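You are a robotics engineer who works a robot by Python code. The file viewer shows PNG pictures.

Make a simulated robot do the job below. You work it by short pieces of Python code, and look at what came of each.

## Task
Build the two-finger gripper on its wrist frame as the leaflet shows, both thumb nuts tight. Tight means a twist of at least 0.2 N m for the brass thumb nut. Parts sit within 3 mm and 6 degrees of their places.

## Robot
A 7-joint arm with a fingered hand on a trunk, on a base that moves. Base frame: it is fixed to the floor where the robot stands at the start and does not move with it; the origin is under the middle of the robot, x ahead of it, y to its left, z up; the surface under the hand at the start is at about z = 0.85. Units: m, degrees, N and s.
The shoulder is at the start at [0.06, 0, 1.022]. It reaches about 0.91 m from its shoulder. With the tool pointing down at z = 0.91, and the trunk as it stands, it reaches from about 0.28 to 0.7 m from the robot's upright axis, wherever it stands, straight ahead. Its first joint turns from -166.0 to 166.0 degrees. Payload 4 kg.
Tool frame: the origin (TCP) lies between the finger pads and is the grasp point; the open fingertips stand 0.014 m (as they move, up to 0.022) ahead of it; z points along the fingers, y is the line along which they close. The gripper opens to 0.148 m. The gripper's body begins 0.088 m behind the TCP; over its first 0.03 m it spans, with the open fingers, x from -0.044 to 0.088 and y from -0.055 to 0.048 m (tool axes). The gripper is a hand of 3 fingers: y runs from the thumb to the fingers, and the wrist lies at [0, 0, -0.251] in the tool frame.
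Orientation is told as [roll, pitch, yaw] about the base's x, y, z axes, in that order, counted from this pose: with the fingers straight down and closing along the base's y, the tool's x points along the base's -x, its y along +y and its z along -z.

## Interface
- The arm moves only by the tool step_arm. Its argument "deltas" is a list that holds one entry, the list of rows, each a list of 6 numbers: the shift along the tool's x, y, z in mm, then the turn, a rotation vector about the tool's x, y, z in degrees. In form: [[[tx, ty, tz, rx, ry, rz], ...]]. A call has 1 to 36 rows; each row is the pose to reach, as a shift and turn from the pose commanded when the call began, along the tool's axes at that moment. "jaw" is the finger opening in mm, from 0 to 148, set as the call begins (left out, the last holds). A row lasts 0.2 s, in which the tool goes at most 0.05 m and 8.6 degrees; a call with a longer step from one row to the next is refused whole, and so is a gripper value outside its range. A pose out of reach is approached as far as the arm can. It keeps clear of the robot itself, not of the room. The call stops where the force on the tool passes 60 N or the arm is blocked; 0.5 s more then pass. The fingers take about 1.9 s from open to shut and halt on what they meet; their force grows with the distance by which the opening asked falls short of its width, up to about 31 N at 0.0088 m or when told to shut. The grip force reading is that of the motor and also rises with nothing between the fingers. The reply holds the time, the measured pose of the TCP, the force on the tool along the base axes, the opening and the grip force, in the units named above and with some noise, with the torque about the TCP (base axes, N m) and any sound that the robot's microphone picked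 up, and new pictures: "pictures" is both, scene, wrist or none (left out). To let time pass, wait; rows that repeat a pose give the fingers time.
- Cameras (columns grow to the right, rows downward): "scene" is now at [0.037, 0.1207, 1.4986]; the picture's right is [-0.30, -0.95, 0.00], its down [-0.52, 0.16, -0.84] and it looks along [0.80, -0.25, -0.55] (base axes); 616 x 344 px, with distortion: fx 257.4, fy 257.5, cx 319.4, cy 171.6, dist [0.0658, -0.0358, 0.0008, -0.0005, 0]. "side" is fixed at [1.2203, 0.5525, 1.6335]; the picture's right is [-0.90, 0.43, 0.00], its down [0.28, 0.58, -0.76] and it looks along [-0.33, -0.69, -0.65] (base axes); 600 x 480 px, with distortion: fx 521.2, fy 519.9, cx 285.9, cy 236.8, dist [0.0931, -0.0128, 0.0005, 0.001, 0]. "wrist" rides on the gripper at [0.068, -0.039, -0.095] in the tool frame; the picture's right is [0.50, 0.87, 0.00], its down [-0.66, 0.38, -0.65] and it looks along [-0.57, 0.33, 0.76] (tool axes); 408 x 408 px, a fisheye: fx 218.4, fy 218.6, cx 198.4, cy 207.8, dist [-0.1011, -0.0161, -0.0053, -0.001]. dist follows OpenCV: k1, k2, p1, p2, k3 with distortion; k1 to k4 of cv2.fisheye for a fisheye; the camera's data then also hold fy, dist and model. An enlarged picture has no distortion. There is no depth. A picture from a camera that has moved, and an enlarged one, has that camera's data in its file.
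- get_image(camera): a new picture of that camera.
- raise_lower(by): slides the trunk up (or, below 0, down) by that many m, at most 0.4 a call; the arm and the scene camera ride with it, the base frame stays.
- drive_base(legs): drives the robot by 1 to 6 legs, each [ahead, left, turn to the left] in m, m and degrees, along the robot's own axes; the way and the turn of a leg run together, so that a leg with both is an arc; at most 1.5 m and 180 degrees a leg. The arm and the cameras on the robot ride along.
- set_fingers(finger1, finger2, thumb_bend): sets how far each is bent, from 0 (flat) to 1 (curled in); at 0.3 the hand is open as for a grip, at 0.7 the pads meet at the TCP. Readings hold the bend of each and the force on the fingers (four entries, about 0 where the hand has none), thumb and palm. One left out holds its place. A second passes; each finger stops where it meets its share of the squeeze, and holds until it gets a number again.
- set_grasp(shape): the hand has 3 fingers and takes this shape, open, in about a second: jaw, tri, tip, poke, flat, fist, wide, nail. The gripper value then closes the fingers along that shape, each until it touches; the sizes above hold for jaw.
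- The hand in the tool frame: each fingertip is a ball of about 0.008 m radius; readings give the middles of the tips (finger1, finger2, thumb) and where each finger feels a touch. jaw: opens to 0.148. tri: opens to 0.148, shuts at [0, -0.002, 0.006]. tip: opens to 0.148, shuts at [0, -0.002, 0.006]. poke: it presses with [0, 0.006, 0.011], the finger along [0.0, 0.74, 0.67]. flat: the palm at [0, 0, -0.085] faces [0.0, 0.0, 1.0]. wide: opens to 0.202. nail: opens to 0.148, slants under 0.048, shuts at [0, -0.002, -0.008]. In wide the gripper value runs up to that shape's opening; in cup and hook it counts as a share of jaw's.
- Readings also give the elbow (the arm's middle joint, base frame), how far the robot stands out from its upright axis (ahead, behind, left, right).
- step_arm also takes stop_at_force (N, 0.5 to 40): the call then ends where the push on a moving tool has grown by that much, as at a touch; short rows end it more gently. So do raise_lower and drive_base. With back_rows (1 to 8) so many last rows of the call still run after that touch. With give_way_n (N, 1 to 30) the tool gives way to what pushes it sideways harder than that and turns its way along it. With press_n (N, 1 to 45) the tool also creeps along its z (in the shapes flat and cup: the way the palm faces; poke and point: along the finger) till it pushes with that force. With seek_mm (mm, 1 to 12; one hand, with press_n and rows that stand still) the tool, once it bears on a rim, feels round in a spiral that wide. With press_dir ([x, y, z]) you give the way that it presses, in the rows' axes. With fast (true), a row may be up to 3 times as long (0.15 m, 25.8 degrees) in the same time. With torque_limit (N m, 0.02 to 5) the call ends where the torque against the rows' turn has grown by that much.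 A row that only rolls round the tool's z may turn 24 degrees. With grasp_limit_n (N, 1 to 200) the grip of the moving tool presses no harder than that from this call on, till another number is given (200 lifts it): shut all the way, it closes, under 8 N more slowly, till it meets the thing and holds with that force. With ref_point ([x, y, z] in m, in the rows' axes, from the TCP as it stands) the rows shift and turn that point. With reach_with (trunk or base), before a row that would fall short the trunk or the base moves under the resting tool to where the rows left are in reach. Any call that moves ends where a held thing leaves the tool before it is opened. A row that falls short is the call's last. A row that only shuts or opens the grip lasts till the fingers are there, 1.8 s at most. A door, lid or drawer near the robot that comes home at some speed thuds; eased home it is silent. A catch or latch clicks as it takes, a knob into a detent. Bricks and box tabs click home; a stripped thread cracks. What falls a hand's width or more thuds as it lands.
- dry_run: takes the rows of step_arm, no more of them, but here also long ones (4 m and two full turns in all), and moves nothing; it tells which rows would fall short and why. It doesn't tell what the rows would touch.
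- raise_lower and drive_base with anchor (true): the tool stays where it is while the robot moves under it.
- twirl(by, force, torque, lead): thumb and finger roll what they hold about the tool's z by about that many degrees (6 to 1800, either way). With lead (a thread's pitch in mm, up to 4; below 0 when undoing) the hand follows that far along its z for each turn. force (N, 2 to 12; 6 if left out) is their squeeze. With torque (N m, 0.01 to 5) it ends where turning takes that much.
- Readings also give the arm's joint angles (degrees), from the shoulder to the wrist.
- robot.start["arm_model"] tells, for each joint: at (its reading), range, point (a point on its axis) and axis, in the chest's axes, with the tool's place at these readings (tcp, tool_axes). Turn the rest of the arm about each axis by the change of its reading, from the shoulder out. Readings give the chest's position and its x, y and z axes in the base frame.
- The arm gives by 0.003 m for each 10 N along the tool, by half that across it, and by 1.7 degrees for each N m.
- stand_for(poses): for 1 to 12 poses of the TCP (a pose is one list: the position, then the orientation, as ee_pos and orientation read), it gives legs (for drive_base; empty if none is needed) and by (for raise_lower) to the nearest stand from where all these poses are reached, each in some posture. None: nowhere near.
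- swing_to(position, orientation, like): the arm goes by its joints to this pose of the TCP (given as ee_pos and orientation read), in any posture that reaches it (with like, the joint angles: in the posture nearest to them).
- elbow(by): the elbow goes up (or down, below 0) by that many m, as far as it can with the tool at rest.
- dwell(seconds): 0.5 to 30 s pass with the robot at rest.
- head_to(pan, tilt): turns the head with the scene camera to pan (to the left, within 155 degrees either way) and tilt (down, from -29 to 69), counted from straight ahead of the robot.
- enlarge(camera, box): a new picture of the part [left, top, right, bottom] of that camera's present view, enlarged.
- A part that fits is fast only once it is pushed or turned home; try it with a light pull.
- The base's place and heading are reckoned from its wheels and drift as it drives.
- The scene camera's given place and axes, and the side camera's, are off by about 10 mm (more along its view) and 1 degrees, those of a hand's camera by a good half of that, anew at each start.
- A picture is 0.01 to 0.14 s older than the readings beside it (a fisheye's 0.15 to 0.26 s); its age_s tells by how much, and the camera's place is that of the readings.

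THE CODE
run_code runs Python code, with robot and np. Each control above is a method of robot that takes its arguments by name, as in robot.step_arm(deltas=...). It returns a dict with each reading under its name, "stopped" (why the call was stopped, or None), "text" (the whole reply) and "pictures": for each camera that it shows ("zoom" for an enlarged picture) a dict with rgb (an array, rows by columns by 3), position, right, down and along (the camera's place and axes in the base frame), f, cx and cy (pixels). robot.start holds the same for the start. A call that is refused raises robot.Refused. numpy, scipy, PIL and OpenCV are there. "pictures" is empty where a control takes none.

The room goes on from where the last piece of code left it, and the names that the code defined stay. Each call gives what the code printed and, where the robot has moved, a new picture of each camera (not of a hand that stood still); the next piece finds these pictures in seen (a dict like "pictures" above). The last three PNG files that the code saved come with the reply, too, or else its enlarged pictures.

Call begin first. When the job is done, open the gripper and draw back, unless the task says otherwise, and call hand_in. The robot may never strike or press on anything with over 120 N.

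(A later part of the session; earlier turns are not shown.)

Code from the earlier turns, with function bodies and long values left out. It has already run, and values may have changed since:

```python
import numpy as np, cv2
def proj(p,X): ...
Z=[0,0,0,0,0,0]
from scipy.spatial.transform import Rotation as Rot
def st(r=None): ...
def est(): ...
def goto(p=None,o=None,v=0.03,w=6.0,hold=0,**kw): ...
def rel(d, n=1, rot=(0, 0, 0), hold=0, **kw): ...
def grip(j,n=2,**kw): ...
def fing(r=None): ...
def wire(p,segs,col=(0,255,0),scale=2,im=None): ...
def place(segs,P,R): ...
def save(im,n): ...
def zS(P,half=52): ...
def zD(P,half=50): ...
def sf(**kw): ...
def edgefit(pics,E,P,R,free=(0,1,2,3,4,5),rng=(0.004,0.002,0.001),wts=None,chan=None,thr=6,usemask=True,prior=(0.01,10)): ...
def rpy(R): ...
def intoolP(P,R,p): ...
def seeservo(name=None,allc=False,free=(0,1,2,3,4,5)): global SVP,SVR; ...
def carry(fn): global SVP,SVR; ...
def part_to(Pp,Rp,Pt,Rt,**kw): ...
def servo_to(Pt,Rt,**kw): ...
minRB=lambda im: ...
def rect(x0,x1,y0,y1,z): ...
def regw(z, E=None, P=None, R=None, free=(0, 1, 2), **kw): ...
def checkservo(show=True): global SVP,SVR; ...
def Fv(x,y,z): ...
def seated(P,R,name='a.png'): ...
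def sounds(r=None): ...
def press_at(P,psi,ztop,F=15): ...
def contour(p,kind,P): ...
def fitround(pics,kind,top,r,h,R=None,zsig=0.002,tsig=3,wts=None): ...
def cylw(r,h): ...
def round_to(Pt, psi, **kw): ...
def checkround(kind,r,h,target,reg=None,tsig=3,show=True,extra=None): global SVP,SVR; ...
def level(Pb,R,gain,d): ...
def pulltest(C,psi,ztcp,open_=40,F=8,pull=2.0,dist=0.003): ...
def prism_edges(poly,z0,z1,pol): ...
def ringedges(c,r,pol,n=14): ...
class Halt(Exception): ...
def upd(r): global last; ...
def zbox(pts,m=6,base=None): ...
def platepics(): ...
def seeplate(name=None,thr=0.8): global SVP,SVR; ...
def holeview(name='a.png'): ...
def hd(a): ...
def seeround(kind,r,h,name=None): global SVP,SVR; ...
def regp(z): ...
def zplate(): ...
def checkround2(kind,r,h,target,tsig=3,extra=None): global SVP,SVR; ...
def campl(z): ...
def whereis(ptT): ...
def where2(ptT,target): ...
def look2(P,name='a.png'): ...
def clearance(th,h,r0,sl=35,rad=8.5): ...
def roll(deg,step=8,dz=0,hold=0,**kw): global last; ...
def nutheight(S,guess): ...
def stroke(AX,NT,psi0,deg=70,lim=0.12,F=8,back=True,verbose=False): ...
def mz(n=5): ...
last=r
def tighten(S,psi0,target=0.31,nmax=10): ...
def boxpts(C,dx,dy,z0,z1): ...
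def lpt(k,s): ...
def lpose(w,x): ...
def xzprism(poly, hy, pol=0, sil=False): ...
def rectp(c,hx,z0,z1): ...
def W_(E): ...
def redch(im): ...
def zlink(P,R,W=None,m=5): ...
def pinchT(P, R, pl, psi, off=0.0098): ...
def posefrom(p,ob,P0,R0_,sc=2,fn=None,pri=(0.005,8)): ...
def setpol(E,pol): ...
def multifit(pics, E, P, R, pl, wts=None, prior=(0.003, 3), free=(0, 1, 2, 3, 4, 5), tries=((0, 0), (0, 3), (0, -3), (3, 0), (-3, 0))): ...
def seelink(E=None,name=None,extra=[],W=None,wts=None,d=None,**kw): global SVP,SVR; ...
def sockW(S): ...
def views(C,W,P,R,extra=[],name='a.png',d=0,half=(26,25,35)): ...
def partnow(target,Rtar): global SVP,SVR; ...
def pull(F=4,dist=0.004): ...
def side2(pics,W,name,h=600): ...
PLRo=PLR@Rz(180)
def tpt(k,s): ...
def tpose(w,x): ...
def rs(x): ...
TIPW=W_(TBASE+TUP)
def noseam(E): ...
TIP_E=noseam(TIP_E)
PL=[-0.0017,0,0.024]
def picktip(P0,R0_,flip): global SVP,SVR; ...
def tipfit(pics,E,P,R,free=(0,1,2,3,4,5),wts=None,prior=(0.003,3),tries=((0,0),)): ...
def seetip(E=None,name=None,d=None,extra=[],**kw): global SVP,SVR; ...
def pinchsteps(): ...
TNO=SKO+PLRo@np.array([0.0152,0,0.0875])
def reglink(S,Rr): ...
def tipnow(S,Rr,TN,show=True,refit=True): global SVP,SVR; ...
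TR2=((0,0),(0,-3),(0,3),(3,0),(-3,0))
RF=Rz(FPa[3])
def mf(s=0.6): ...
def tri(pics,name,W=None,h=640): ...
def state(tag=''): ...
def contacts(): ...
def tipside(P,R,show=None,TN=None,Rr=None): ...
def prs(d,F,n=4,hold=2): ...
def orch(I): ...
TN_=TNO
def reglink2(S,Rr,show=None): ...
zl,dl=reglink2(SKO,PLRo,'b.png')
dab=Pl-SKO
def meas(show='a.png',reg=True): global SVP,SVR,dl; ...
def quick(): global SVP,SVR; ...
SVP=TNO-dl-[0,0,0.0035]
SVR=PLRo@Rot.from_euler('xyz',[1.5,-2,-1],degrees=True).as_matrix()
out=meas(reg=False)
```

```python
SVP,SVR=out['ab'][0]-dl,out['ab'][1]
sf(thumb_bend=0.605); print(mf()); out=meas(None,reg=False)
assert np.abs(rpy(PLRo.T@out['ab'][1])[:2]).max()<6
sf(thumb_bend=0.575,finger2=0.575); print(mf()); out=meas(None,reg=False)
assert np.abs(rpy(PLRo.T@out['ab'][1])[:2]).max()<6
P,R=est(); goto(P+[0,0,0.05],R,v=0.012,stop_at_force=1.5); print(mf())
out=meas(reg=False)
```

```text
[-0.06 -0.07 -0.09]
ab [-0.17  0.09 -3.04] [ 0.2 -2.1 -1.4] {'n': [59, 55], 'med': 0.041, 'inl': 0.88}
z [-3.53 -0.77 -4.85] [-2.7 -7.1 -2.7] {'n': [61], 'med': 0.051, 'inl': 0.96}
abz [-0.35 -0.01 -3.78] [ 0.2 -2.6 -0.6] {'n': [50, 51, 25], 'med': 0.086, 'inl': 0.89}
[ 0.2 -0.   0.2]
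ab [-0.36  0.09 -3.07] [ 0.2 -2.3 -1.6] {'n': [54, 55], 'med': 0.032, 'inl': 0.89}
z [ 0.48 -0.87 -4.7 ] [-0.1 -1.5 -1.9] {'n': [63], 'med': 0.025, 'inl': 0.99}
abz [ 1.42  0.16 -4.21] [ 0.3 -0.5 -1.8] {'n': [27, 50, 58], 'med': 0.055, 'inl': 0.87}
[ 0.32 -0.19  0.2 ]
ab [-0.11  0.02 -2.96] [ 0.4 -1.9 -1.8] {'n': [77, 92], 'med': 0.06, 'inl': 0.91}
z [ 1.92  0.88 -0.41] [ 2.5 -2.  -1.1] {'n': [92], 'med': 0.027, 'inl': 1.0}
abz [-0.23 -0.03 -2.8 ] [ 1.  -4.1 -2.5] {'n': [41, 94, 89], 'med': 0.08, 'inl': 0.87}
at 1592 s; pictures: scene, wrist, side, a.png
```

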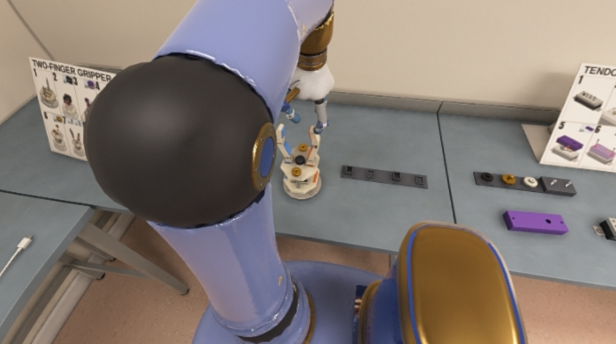

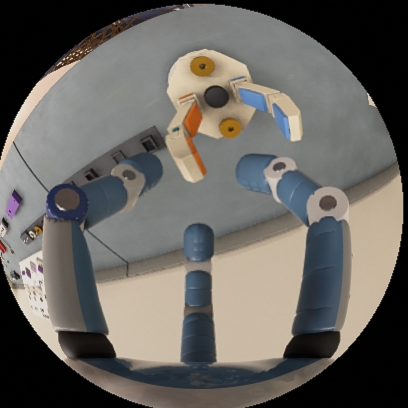

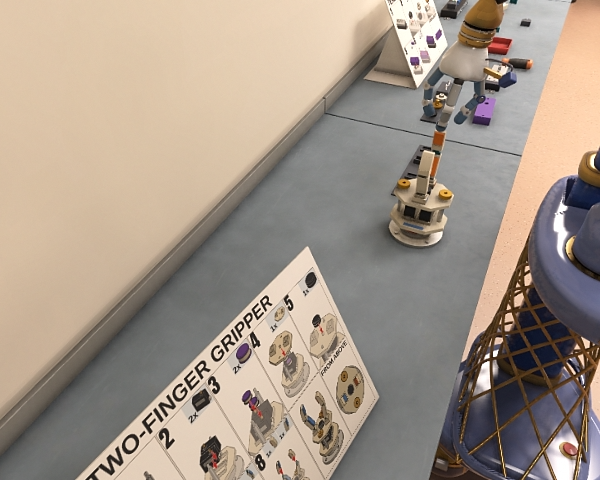

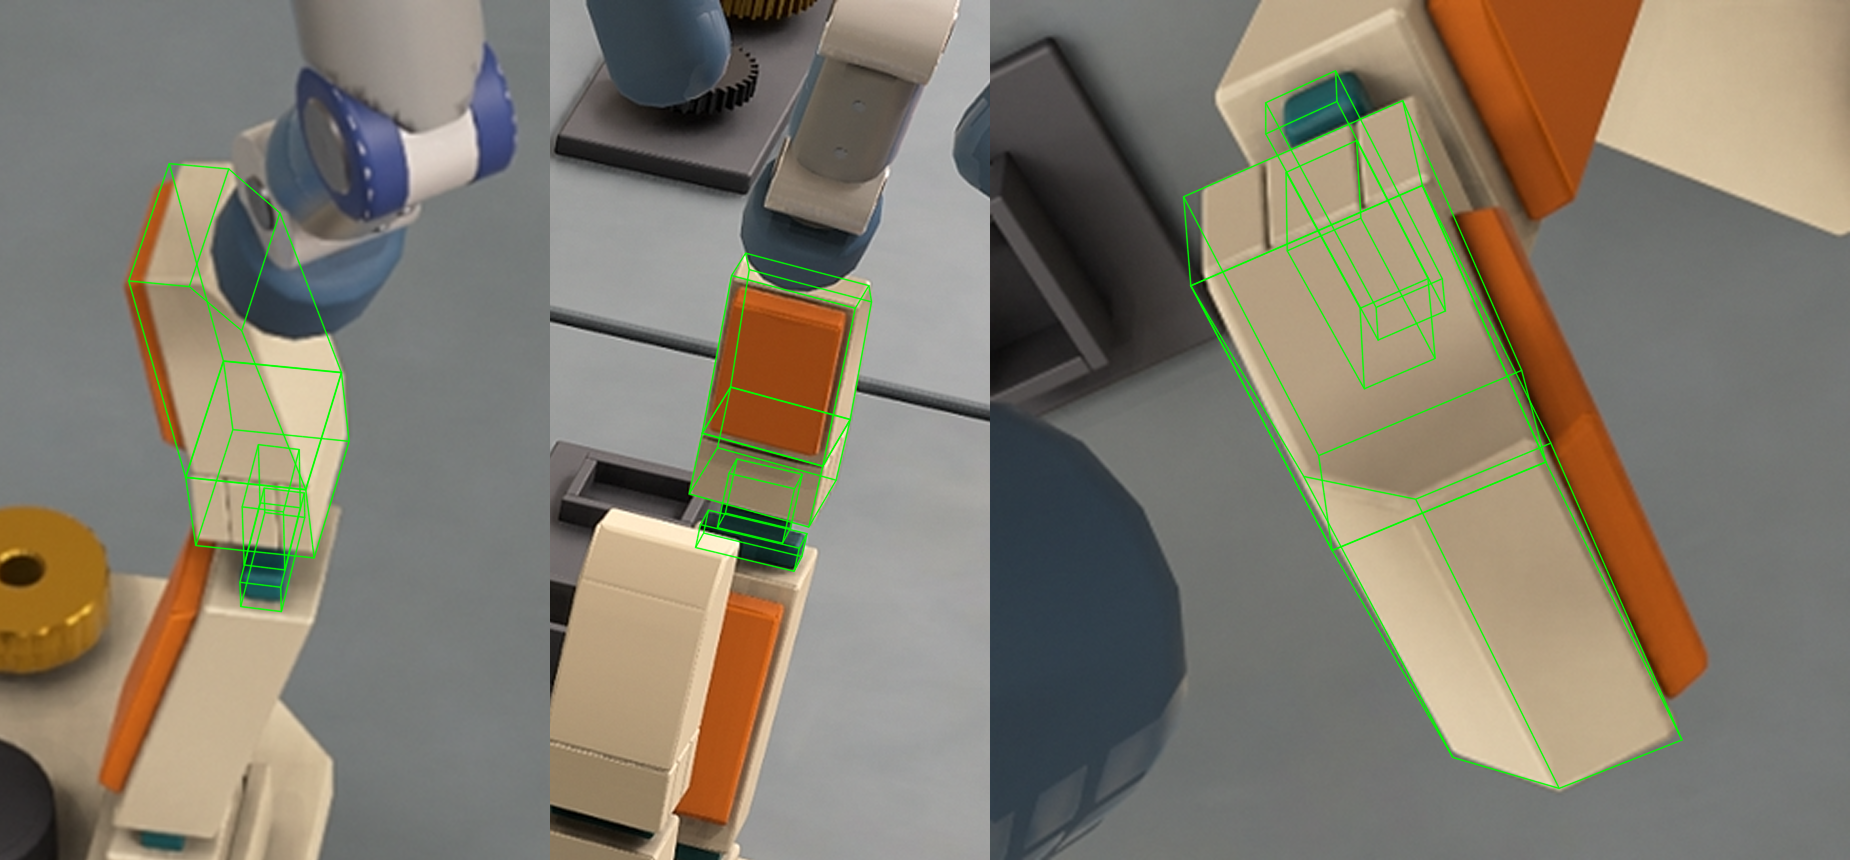

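```python
Po,Ro=out['ab']
top=Po+Ro@np.array([-0.0064,0,0.0468]); print(top)
P,R=est()
goto([P[0],P[1],1.138],R,v=0.02)
goto([top[0],top[1],1.138],[0,0,-52.25],v=0.02,w=10)
grip(3,8); fing(); st()
tips=np.array(last['fingertips']); Pt,Rt=est(); mid=(tips[0]+tips[1])/2
print('tips in frame axes',(RF.T@(Rt@tips.T)).T*1000)
T=top-Rt@mid*np.array([1,1,0])
goto([T[0],T[1],top[2]+0.0145+0.005],[0,0,-52.25],v=0.01,stop_at_force=1.5)
def state(tag=''):
    f=mf(0.5); Pt,Rt=est(); tp=np.array(last['fingertips']); m=Pt+Rt@((tp[0]+tp[1])/2)
    print(tag,'F',f,'pair mid rel tenon top',(RF.T@(m-TN_)*1000).round(1),'tcp',(RF.T@(Pt-TN_)*1000).round(1),'ff',last['finger forces'])
state()
def tipso(show='a.png'):
    global Po,Ro
    C=TNO+[0,0,0.018]; a=zS(C,40); b=zD(C,44); a['position']=a['position']-dab; b['position']=b['position']-dab
    Po,Ro,i=tipfit([a,b],TIP_E,Po,Ro,prior=(0.002,3),tries=TR2)
    print('tip',(RF.T@(Po-TNO)*1000).round(2),rpy(PLRo.T@Ro).round(1),i)
    W=place(TIPW,Po,Ro); Pt,Rt=est(); tp=Pt+np.array(last['fingertips'])@Rt.T
    ims=[]
    for p,sc,(x0,x1) in ((a,2.5,(500,1050)),(b,1.8,(320,760))):
        im=wire(p,W,scale=sc)
        for t in tp:
            u=proj(p,t)[0]*sc; r=0.008*p['f']*sc/np.linalg.norm(t-p['position']); cv2.circle(im,(int(u[0]),int(u[1])),int(r),(255,0,255),1)
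        ims.append(im[:860,x0:x1])
    ims+=[cv2.resize(a['rgb'],None,fx=2.5,fy=2.5,interpolation=cv2.INTER_CUBIC)[:860,530:1000],cv2.resize(b['rgb'],None,fx=1.8,fy=1.8,interpolation=cv2.INTER_CUBIC)[:860,340:740]]
    if show: save(np.hstack(ims),show)
tipso()
```

```text
[ 0.5094 -0.1942  1.0929]
w 0.0021 gf 0.0 ff [0.1, 0.1, 0.0, 0.0, 0.0, 0.0] tips [[9.2, 5.5, 6.3], [-7.8, 4.8, 6.5], [-0.3, -8.9, 6.3]] bend [0.69, 0.69, 0.69] ['mean force: [0.09, -0.06, 0.03]']
t 1597.0 pos [0.5096, -0.195, 1.139] ori [0.3, -0.1, -52.0] F [1.1, 0.2, 0.0] M [0.01, 0.0, 0.0] w 0.0021 gf 0.0 q [54.6, 2.6, -39.3, 96.4, 2.0, 81.5, -93.7]
tips in frame axes [[ 5.4925  9.2113 -6.2901]
 [ 4.8592 -7.7916 -6.466 ]
 [-8.8705 -0.3445 -6.3392]]
 F [-0.06  0.13  0.45] pair mid rel tenon top [ 8.9 -0.1 56.2] tcp [ 3.7 -0.8 62.6] ff [0.0, 0.0, 0.0, 0.1, 0.0, 0.0]
tip [-0.15  0.08 -3.14] [ 0.4 -1.9 -2. ] {'n': [65, 85], 'med': 0.055, 'inl': 0.95}
at 1599 s; pictures: scene, wrist, side, a.png
```

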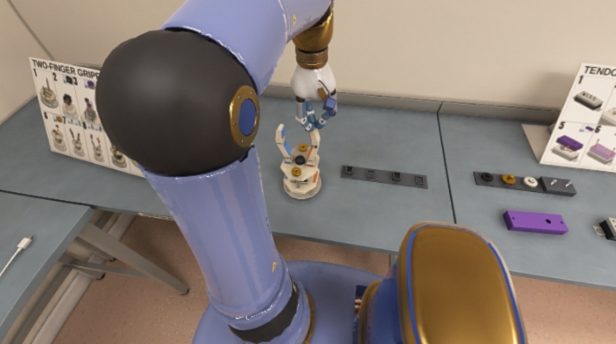

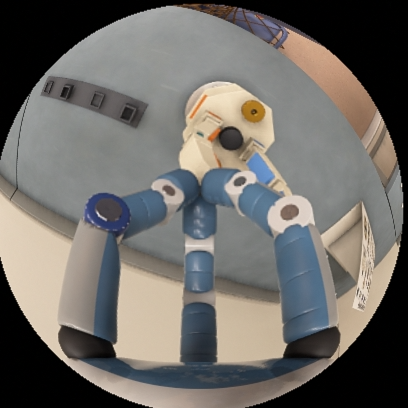

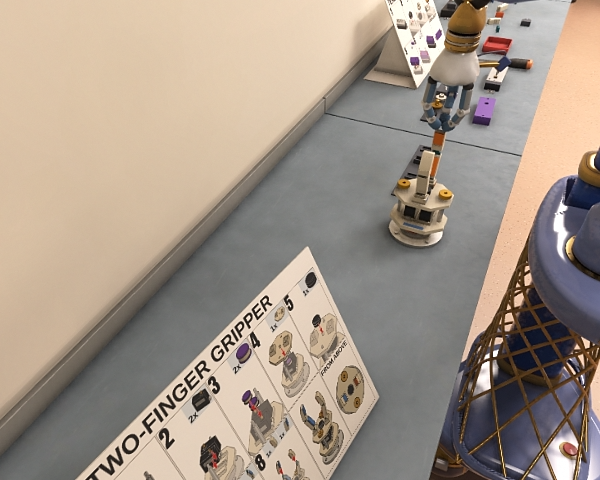

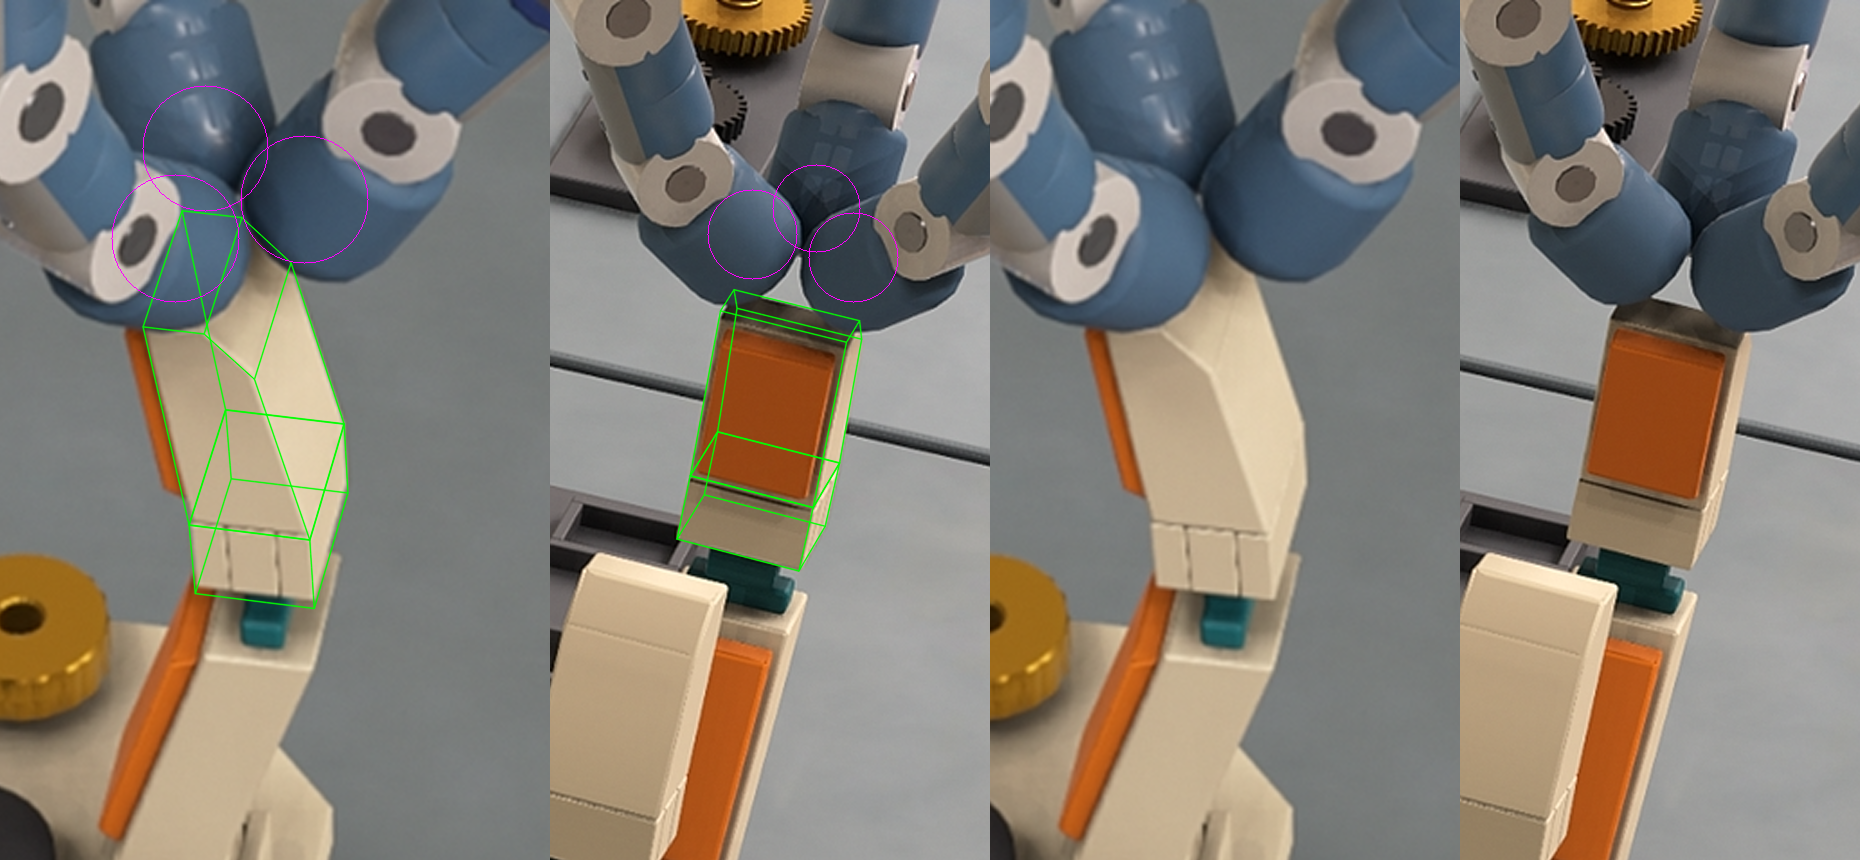

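```python
rel(RF@np.array([-0.0007,0,0]),2)
rel([0,0,-0.007],14,stop_at_force=1.3); state(); contacts(); tipso(None)
if mf()[2]<1.2:
    rel([0,0,-0.003],8,stop_at_force=1.3); state(); contacts()
tipso()
```

```text
STOPPED: stopped in row 8: the force on the tool changed by as much as was aske
 F [ 0.4  -0.31  0.84] pair mid rel tenon top [ 7.9 -0.9 53.1] tcp [ 2.9 -1.1 59.3] ff [0.2, 0.2, 0.1, 0.0, 0.0, 0.0]
tip [-0.18  0.08 -3.2 ] [ 0.3 -1.7 -2. ] {'n': [62, 80], 'med': 0.057, 'inl': 0.96}
STOPPED: stopped in row 4: the force on the tool changed by as much as was aske
 F [-0.3  -0.08  0.74] pair mid rel tenon top [ 7.9 -0.9 52.8] tcp [ 2.9 -1.1 59. ] ff [0.4, 0.1, 0.0, 0.1, 0.0, 0.0]
contact rel tenon top [ 5.1  6.4 44.8]
tip [-0.18  0.1  -3.41] [ 0.2 -1.7 -2.1] {'n': [63, 80], 'med': 0.058, 'inl': 0.95}
at 1605 s; pictures: scene, wrist, side, a.png
```

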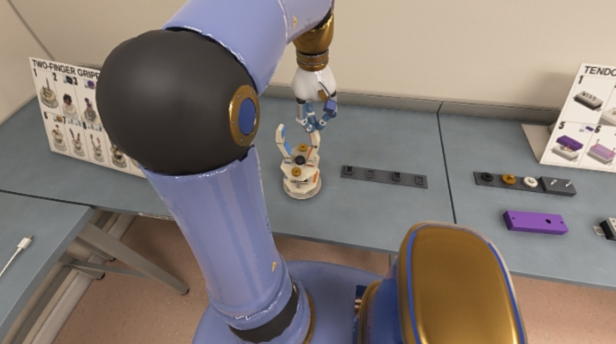

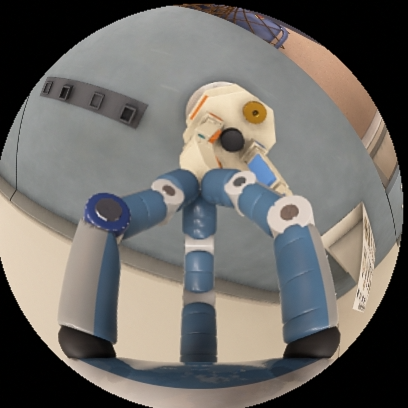

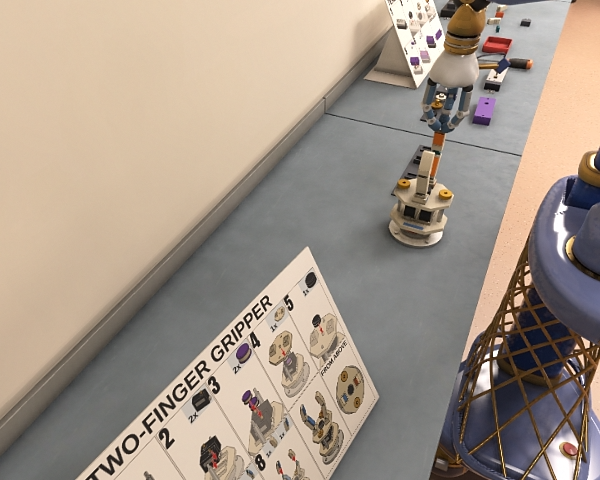

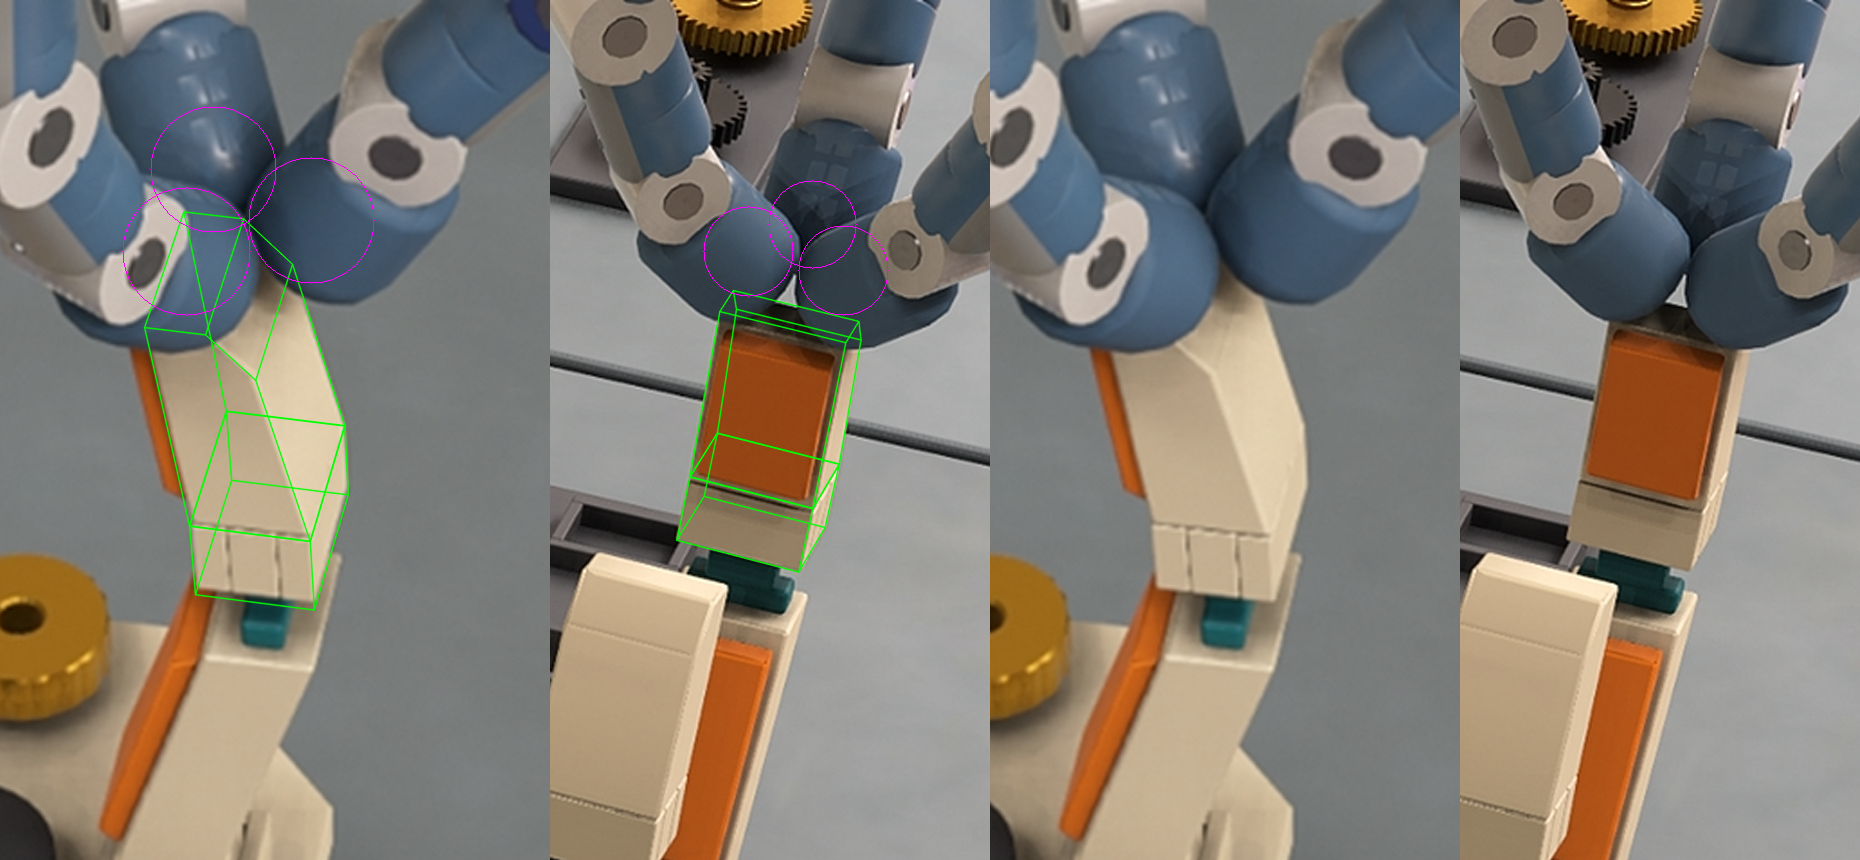

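```python
def tilt(): return rpy(PLRo.T@Ro)
prs([0,0,0],2.5,2,3); state(2.5); contacts(); tipso(None)
for k in range(4):
    t_=tilt()
    if abs(t_[1])<0.7 and abs(t_[0])<1.0: break
    # top displaced (frame axes): +x for negative pitch, +y for positive roll
    d=np.clip(np.array([t_[1],-t_[0]])*0.75*0.7,-0.7,0.7)
    prs([d[0],d[1],0],3); state(k); contacts(); tipso(None)
if np.abs(tilt()[:2]).max()<1.5:
    prs([0,0,0],6,2,6); state(6); contacts()
tipso()
```

```text
2.5 F [ 0.13 -0.27  1.83] pair mid rel tenon top [ 7.5 -0.7 51.6] tcp [ 3.4 -1.4 57.6] ff [1.1, 1.4, 0.1, 0.0, 0.0, 0.0]
contact rel tenon top [ 5.5  6.6 42.6]
contact rel tenon top [ 5.8 -9.1 42.2]
tip [-0.27  0.1  -3.88] [ 0.  -3.6 -1.8] {'n': [61, 80], 'med': 0.047, 'inl': 0.95}
0 F [ 0.69 -0.52  1.77] pair mid rel tenon top [ 8.  -1.7 51.5] tcp [ 3.4 -1.3 57.2] ff [1.0, 1.1, 0.0, 0.1, 0.0, 0.0]
contact rel tenon top [ 5.7  6.5 41.9]
contact rel tenon top [ 7.2 -8.7 42.4]
tip [-0.32  0.11 -4.08] [-0.8 -3.9 -2.1] {'n': [61, 80], 'med': 0.045, 'inl': 0.93}
1 F [ 0.36 -0.13  2.61] pair mid rel tenon top [ 6.7 -1.6 51. ] tcp [ 1.7 -1.5 57.5] ff [1.4, 1.4, 0.0, 0.1, 0.0, 0.1]
contact rel tenon top [ 6.2  5.2 42.3]
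contact rel tenon top [ 6.4 -8.1 42.5]
tip [-0.36  0.09 -4.81] [-0.2 -3.6 -1.6] {'n': [61, 80], 'med': 0.052, 'inl': 0.95}
2 F [ 0.03 -0.39  1.34] pair mid rel tenon top [ 6.  -1.2 50.4] tcp [ 1.2 -1.  56.7] ff [0.2, 0.8, 0.1, 0.0, 0.0, 0.0]
contact rel tenon top [ 5.2 -8.9 41.4]
tip [-0.23  0.12 -5.03] [-0.6 -2.7 -1.3] {'n': [63, 80], 'med': 0.056, 'inl': 0.94}
3 F [-0.19  0.22  1.36] pair mid rel tenon top [ 5.7  0.3 51.5] tcp [ 1.   0.3 57.2] ff [0.0, 1.4, 0.0, 0.1, 0.0, 0.0]
contact rel tenon top [ 5.2 -6.8 42.2]
tip [-0.18  0.09 -5.33] [ 1.1 -1.1 -1.2] {'n': [64, 80], 'med': 0.057, 'inl': 0.97}
6 F [0.69 0.27 5.51] pair mid rel tenon top [ 5.8 -0.6 50.1] tcp [ 1.1 -0.3 55.8] ff [3.7, 1.9, 0.1, 0.0, 0.0, 0.1]
contact rel tenon top [ 4.5  5.6 41. ]
contact rel tenon top [ 5.5 -8.1 41.2]
tip [-0.42  0.06 -6.29] [-0.3 -1.4 -1.8] {'n': [61, 80], 'med': 0.052, 'inl': 0.95}
at 1618 s; pictures: scene, wrist, side, a.png
```

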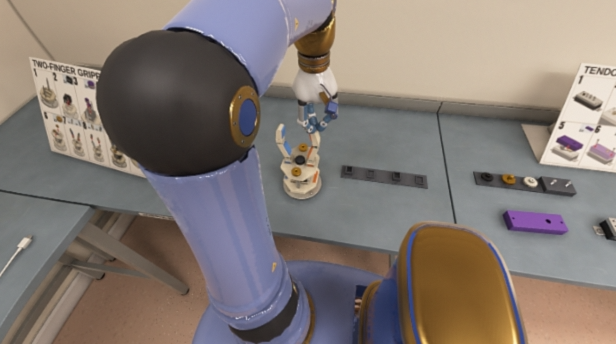

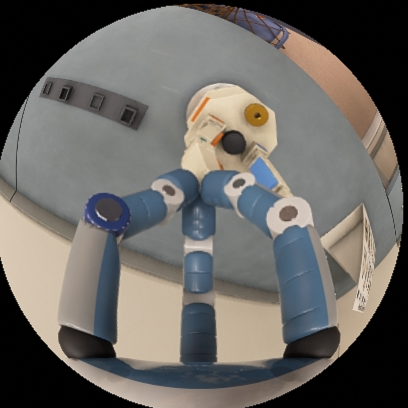

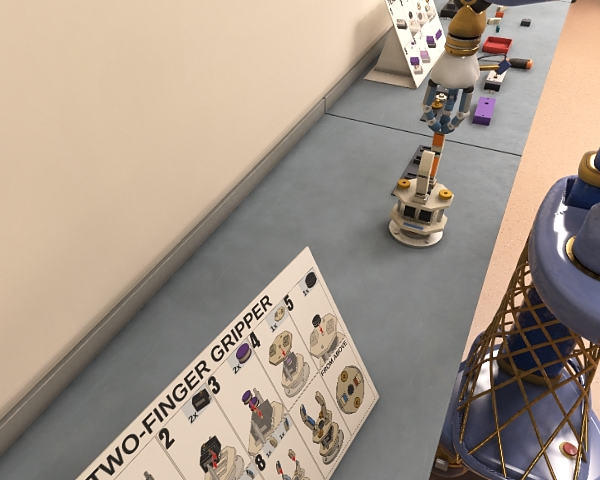

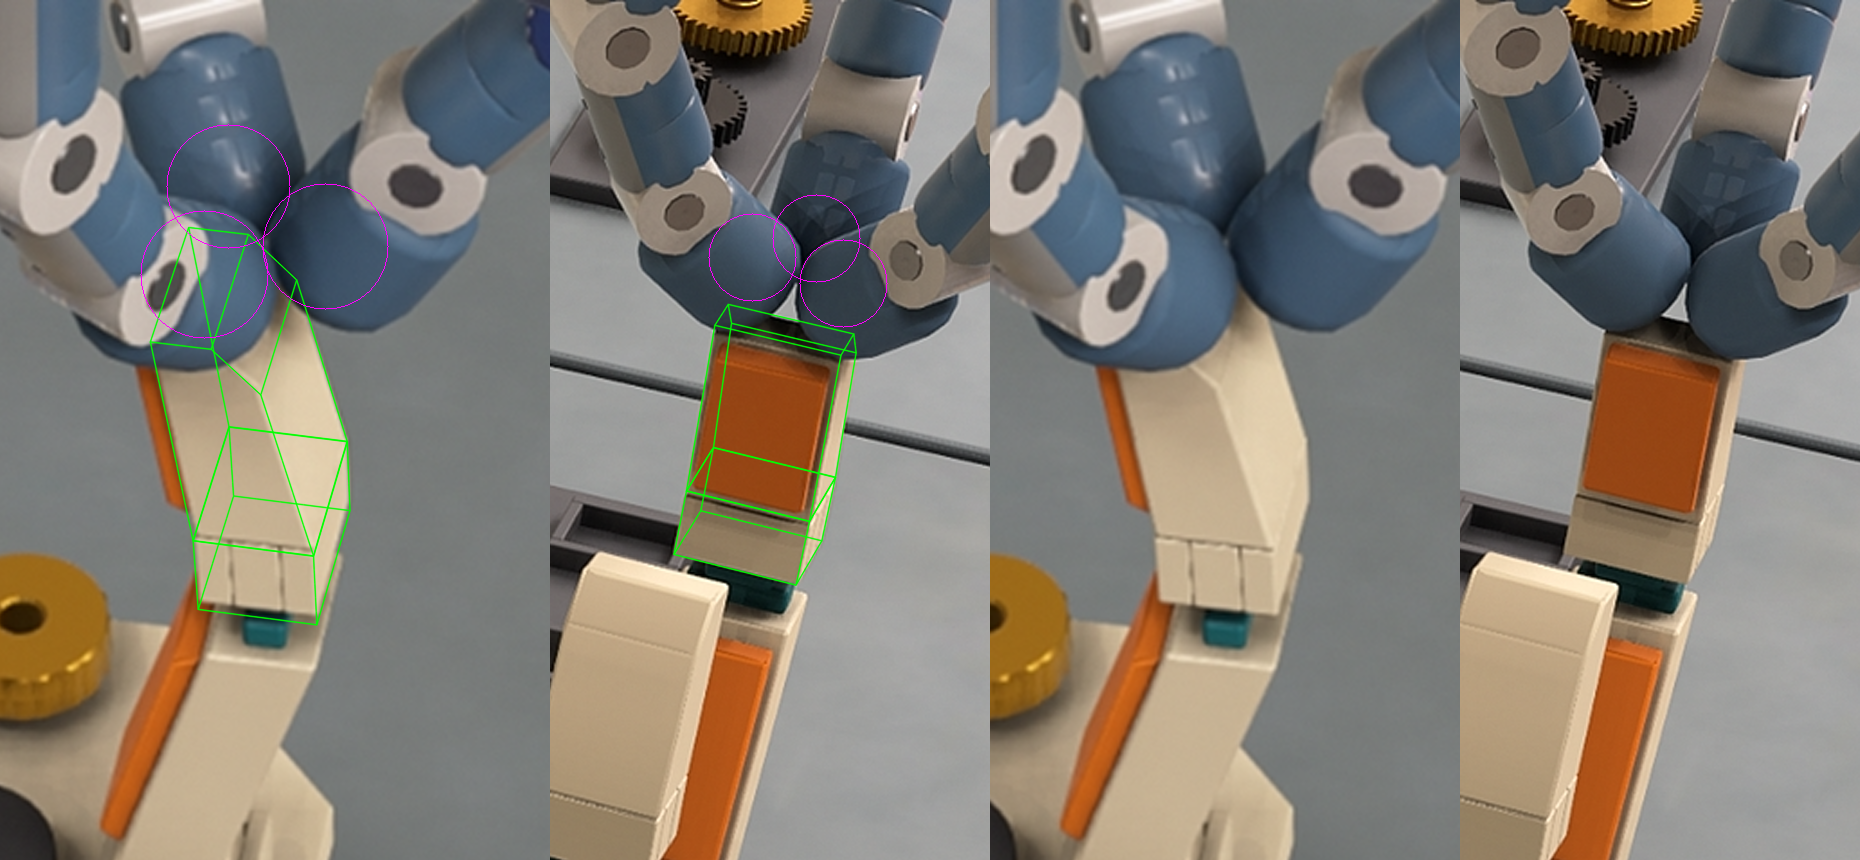

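```python
snapped=False
for F,dx in ((8,-0.6),(11,0),(14,0)):
    r=prs([dx,0,0],F,2,6); snapped|='snap' in r['text']; state(F); contacts()
    Po=Po-[0,0,0.0025 if 'snap' in r['text'] else 0.0005]; tipso()
    if np.abs(tilt()[:2]).max()>3: break
print(snapped)
```

```text
8 F [ 0.57 -0.45  8.4 ] pair mid rel tenon top [ 5.4  0.8 49. ] tcp [ 0.   0.6 54.6] ff [4.1, 4.5, 0.1, 0.0, 0.0, 0.0]
contact rel tenon top [ 4.5  7.5 39.1]
contact rel tenon top [ 4.7 -6.7 40.1]
tip [-0.62  0.08 -7.41] [ 0.4 -1.6 -0.5] {'n': [74, 80], 'med': 0.049, 'inl': 0.88}
>>> heard: snap at 1622.4
11 F [ 0.88  0.47 10.78] pair mid rel tenon top [ 4.5 -0.  45.4] tcp [ 0.1  1.1 51.1] ff [8.1, 3.1, 0.0, 0.0, 0.0, 0.0]
contact rel tenon top [ 3.6  7.3 36.6]
contact rel tenon top [ 3.8 -7.  35.7]
tip [ -0.57   0.04 -11.35] [-0.1 -0.7  0.4] {'n': [69, 70], 'med': 0.05, 'inl': 0.98}
14 F [ 1.25  0.03 14.26] pair mid rel tenon top [ 5.   0.8 44.3] tcp [ 0.3  0.6 50.9] ff [6.5, 7.6, 0.0, 0.0, 0.0, 0.0]
contact rel tenon top [ 6.1  7.9 36.1]
contact rel tenon top [ 5.  -6.4 36.9]
tip [ -0.77   0.05 -11.44] [ 0.  -2.1  0.3] {'n': [70, 69], 'med': 0.052, 'inl': 0.98}
True
at 1625 s; pictures: scene, wrist, side, a.png
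```

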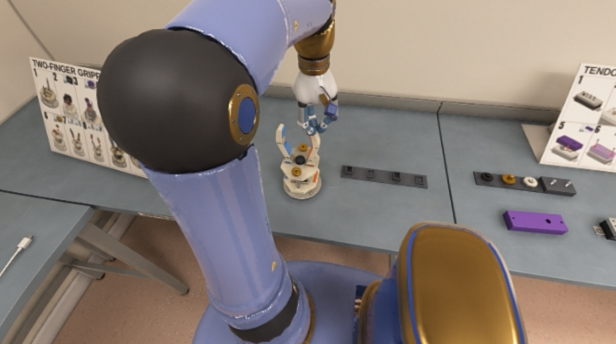

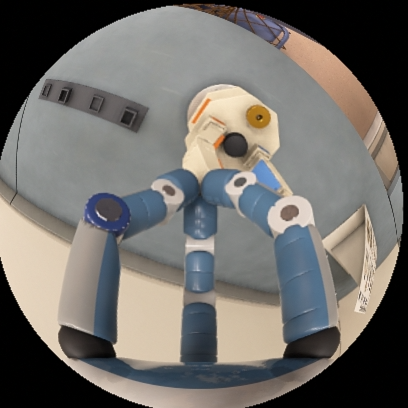

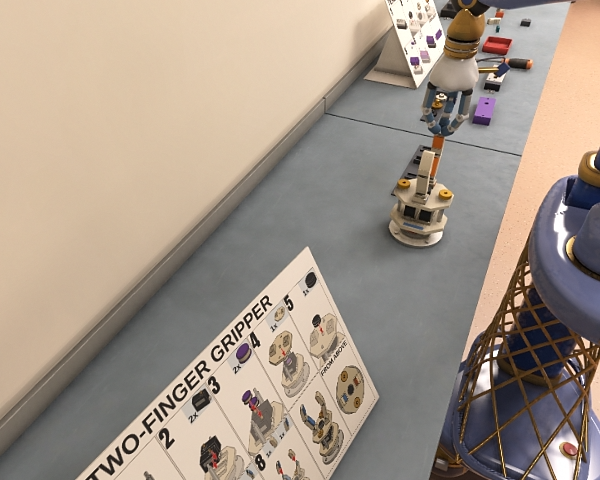

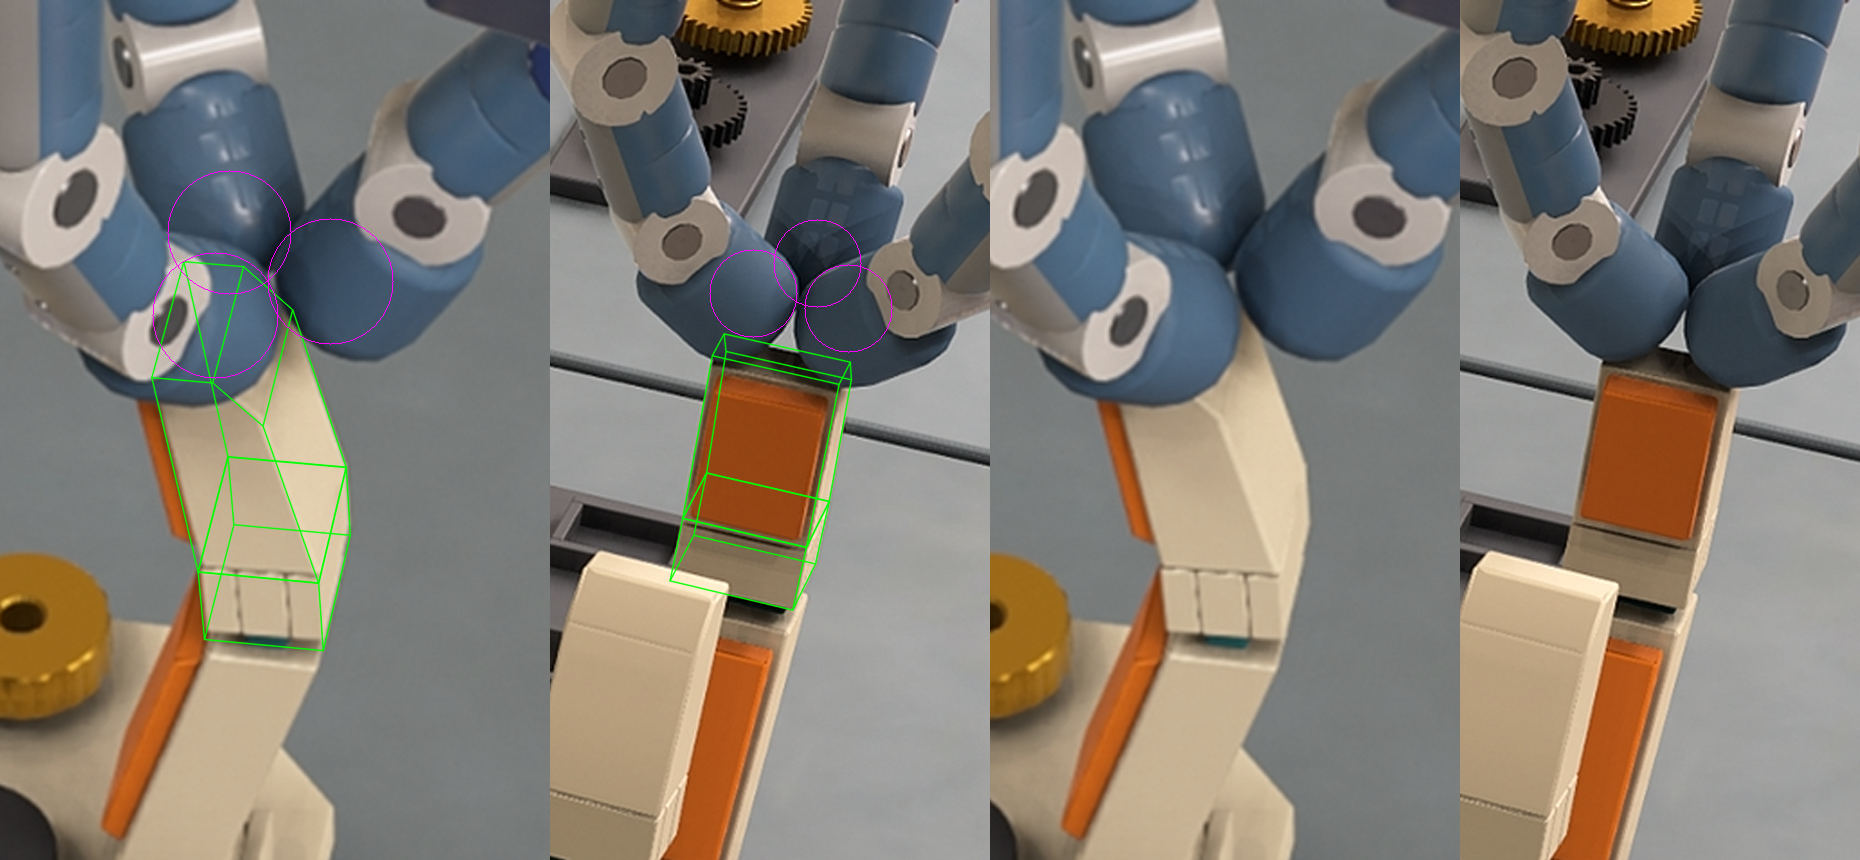

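```python
rel([0,0,0.018],6); state(); tipso(None)
upd(robot.step_arm(deltas=[[Z]*6],jaw=46)); fing()
T=TNO-[0,0,0.011]+PLRo@np.array(PL)+0.0098*hd(-52.25-90)+[0,0,0.006]+RF@np.array([0,0.0003,0]); print(T,est()[0])
goto([T[0],T[1],est()[0][2]],[0,0,-52.25],v=0.01,stop_at_force=2)
goto(T,[0,0,-52.25],v=0.012,stop_at_force=1.5); state(); fing()
for bnd in (0.615,0.628,0.638,0.647,0.656):
    sf(finger1=bnd,finger2=bnd)
    if min(last['finger forces'][0],last['finger forces'][1])>4.5: break
state(); fing()
for k in range(6):
    rel([0,0,0.0007],2,stop_at_force=3); f=mf(); print(k,f,last['finger forces'])
    if f[2]<-2.0: break
tipso()
```

```text
F [-0.    0.23 -0.23] pair mid rel tenon top [ 4.2 -0.5 57.8] tcp [-0.  -0.2 64.1] ff [0.0, 0.1, 0.0, 0.0, 0.1, 0.0]
tip [ -0.28   0.08 -11.24] [-0.1 -1.5  0.3] {'n': [78, 94], 'med': 0.059, 'inl': 0.99}
w 0.0454 gf 0.1 ff [0.1, 0.0, 0.1, 0.1, 0.0, 0.0] tips [[26.8, 16.6, 6.4], [-27.0, 15.5, 6.1], [0.2, -31.0, 6.2]] bend [0.58, 0.58, 0.58] ['mean force: [-0.03, -0.08, 0.02]']
[ 0.4966 -0.2037  1.0683] [ 0.5033 -0.1992  1.1133]
 F [0.07 0.15 0.03] pair mid rel tenon top [ 7.2  0.9 13.7] tcp [-8.8  0.9 20. ] ff [0.0, 0.0, 0.1, 0.0, 0.0, 0.1]
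w 0.0454 gf 0.1 ff [0.0, 0.0, 0.1, 0.0, 0.0, 0.1] tips [[26.8, 16.6, 6.4], [-27.0, 15.5, 6.1], [0.2, -31.0, 6.2]] bend [0.58, 0.58, 0.58] ['mean force: [-0.04, 0.16, 0.03]']
 F [ 1.12 -1.77  1.59] pair mid rel tenon top [ 0.2  0.2 13. ] tcp [-8.4  1.1 20.2] ff [4.6, 6.3, 0.0, 0.0, 0.0, 0.0]
w 0.0275 gf 5.1 ff [4.6, 6.3, 0.0, 0.0, 0.0, 0.0] tips [[15.7, 8.4, 7.6], [-17.6, 8.7, 6.8], [0.2, -31.0, 6.2]] bend [0.64, 0.63, 0.58] ['mean force: [1.97, -0.71, 1.59]', 'touch: [[0.0097, 0.0079, 0.0067], [-0.012, 0.0096, 0.0067], -]']
0 [ 0.87 -1.03  1.23] [5.0, 5.6, 0.1, 0.0, 0.0, 0.0]
1 [ 1.12 -0.65  1.45] [5.0, 5.5, 0.1, 0.0, 0.0, 0.0]
2 [ 0.81 -0.03 -1.07] [5.0, 5.2, 0.0, 0.1, 0.0, 0.1]
3 [ 0.42  0.21 -2.01] [5.0, 4.9, 0.1, 0.0, 0.0, 0.0]
tip [ -0.14   0.08 -11.04] [0.4 1.1 0.6] {'n': [69, 86], 'med': 0.063, 'inl': 0.93}
at 1643 s; pictures: scene, wrist, side, a.png
```

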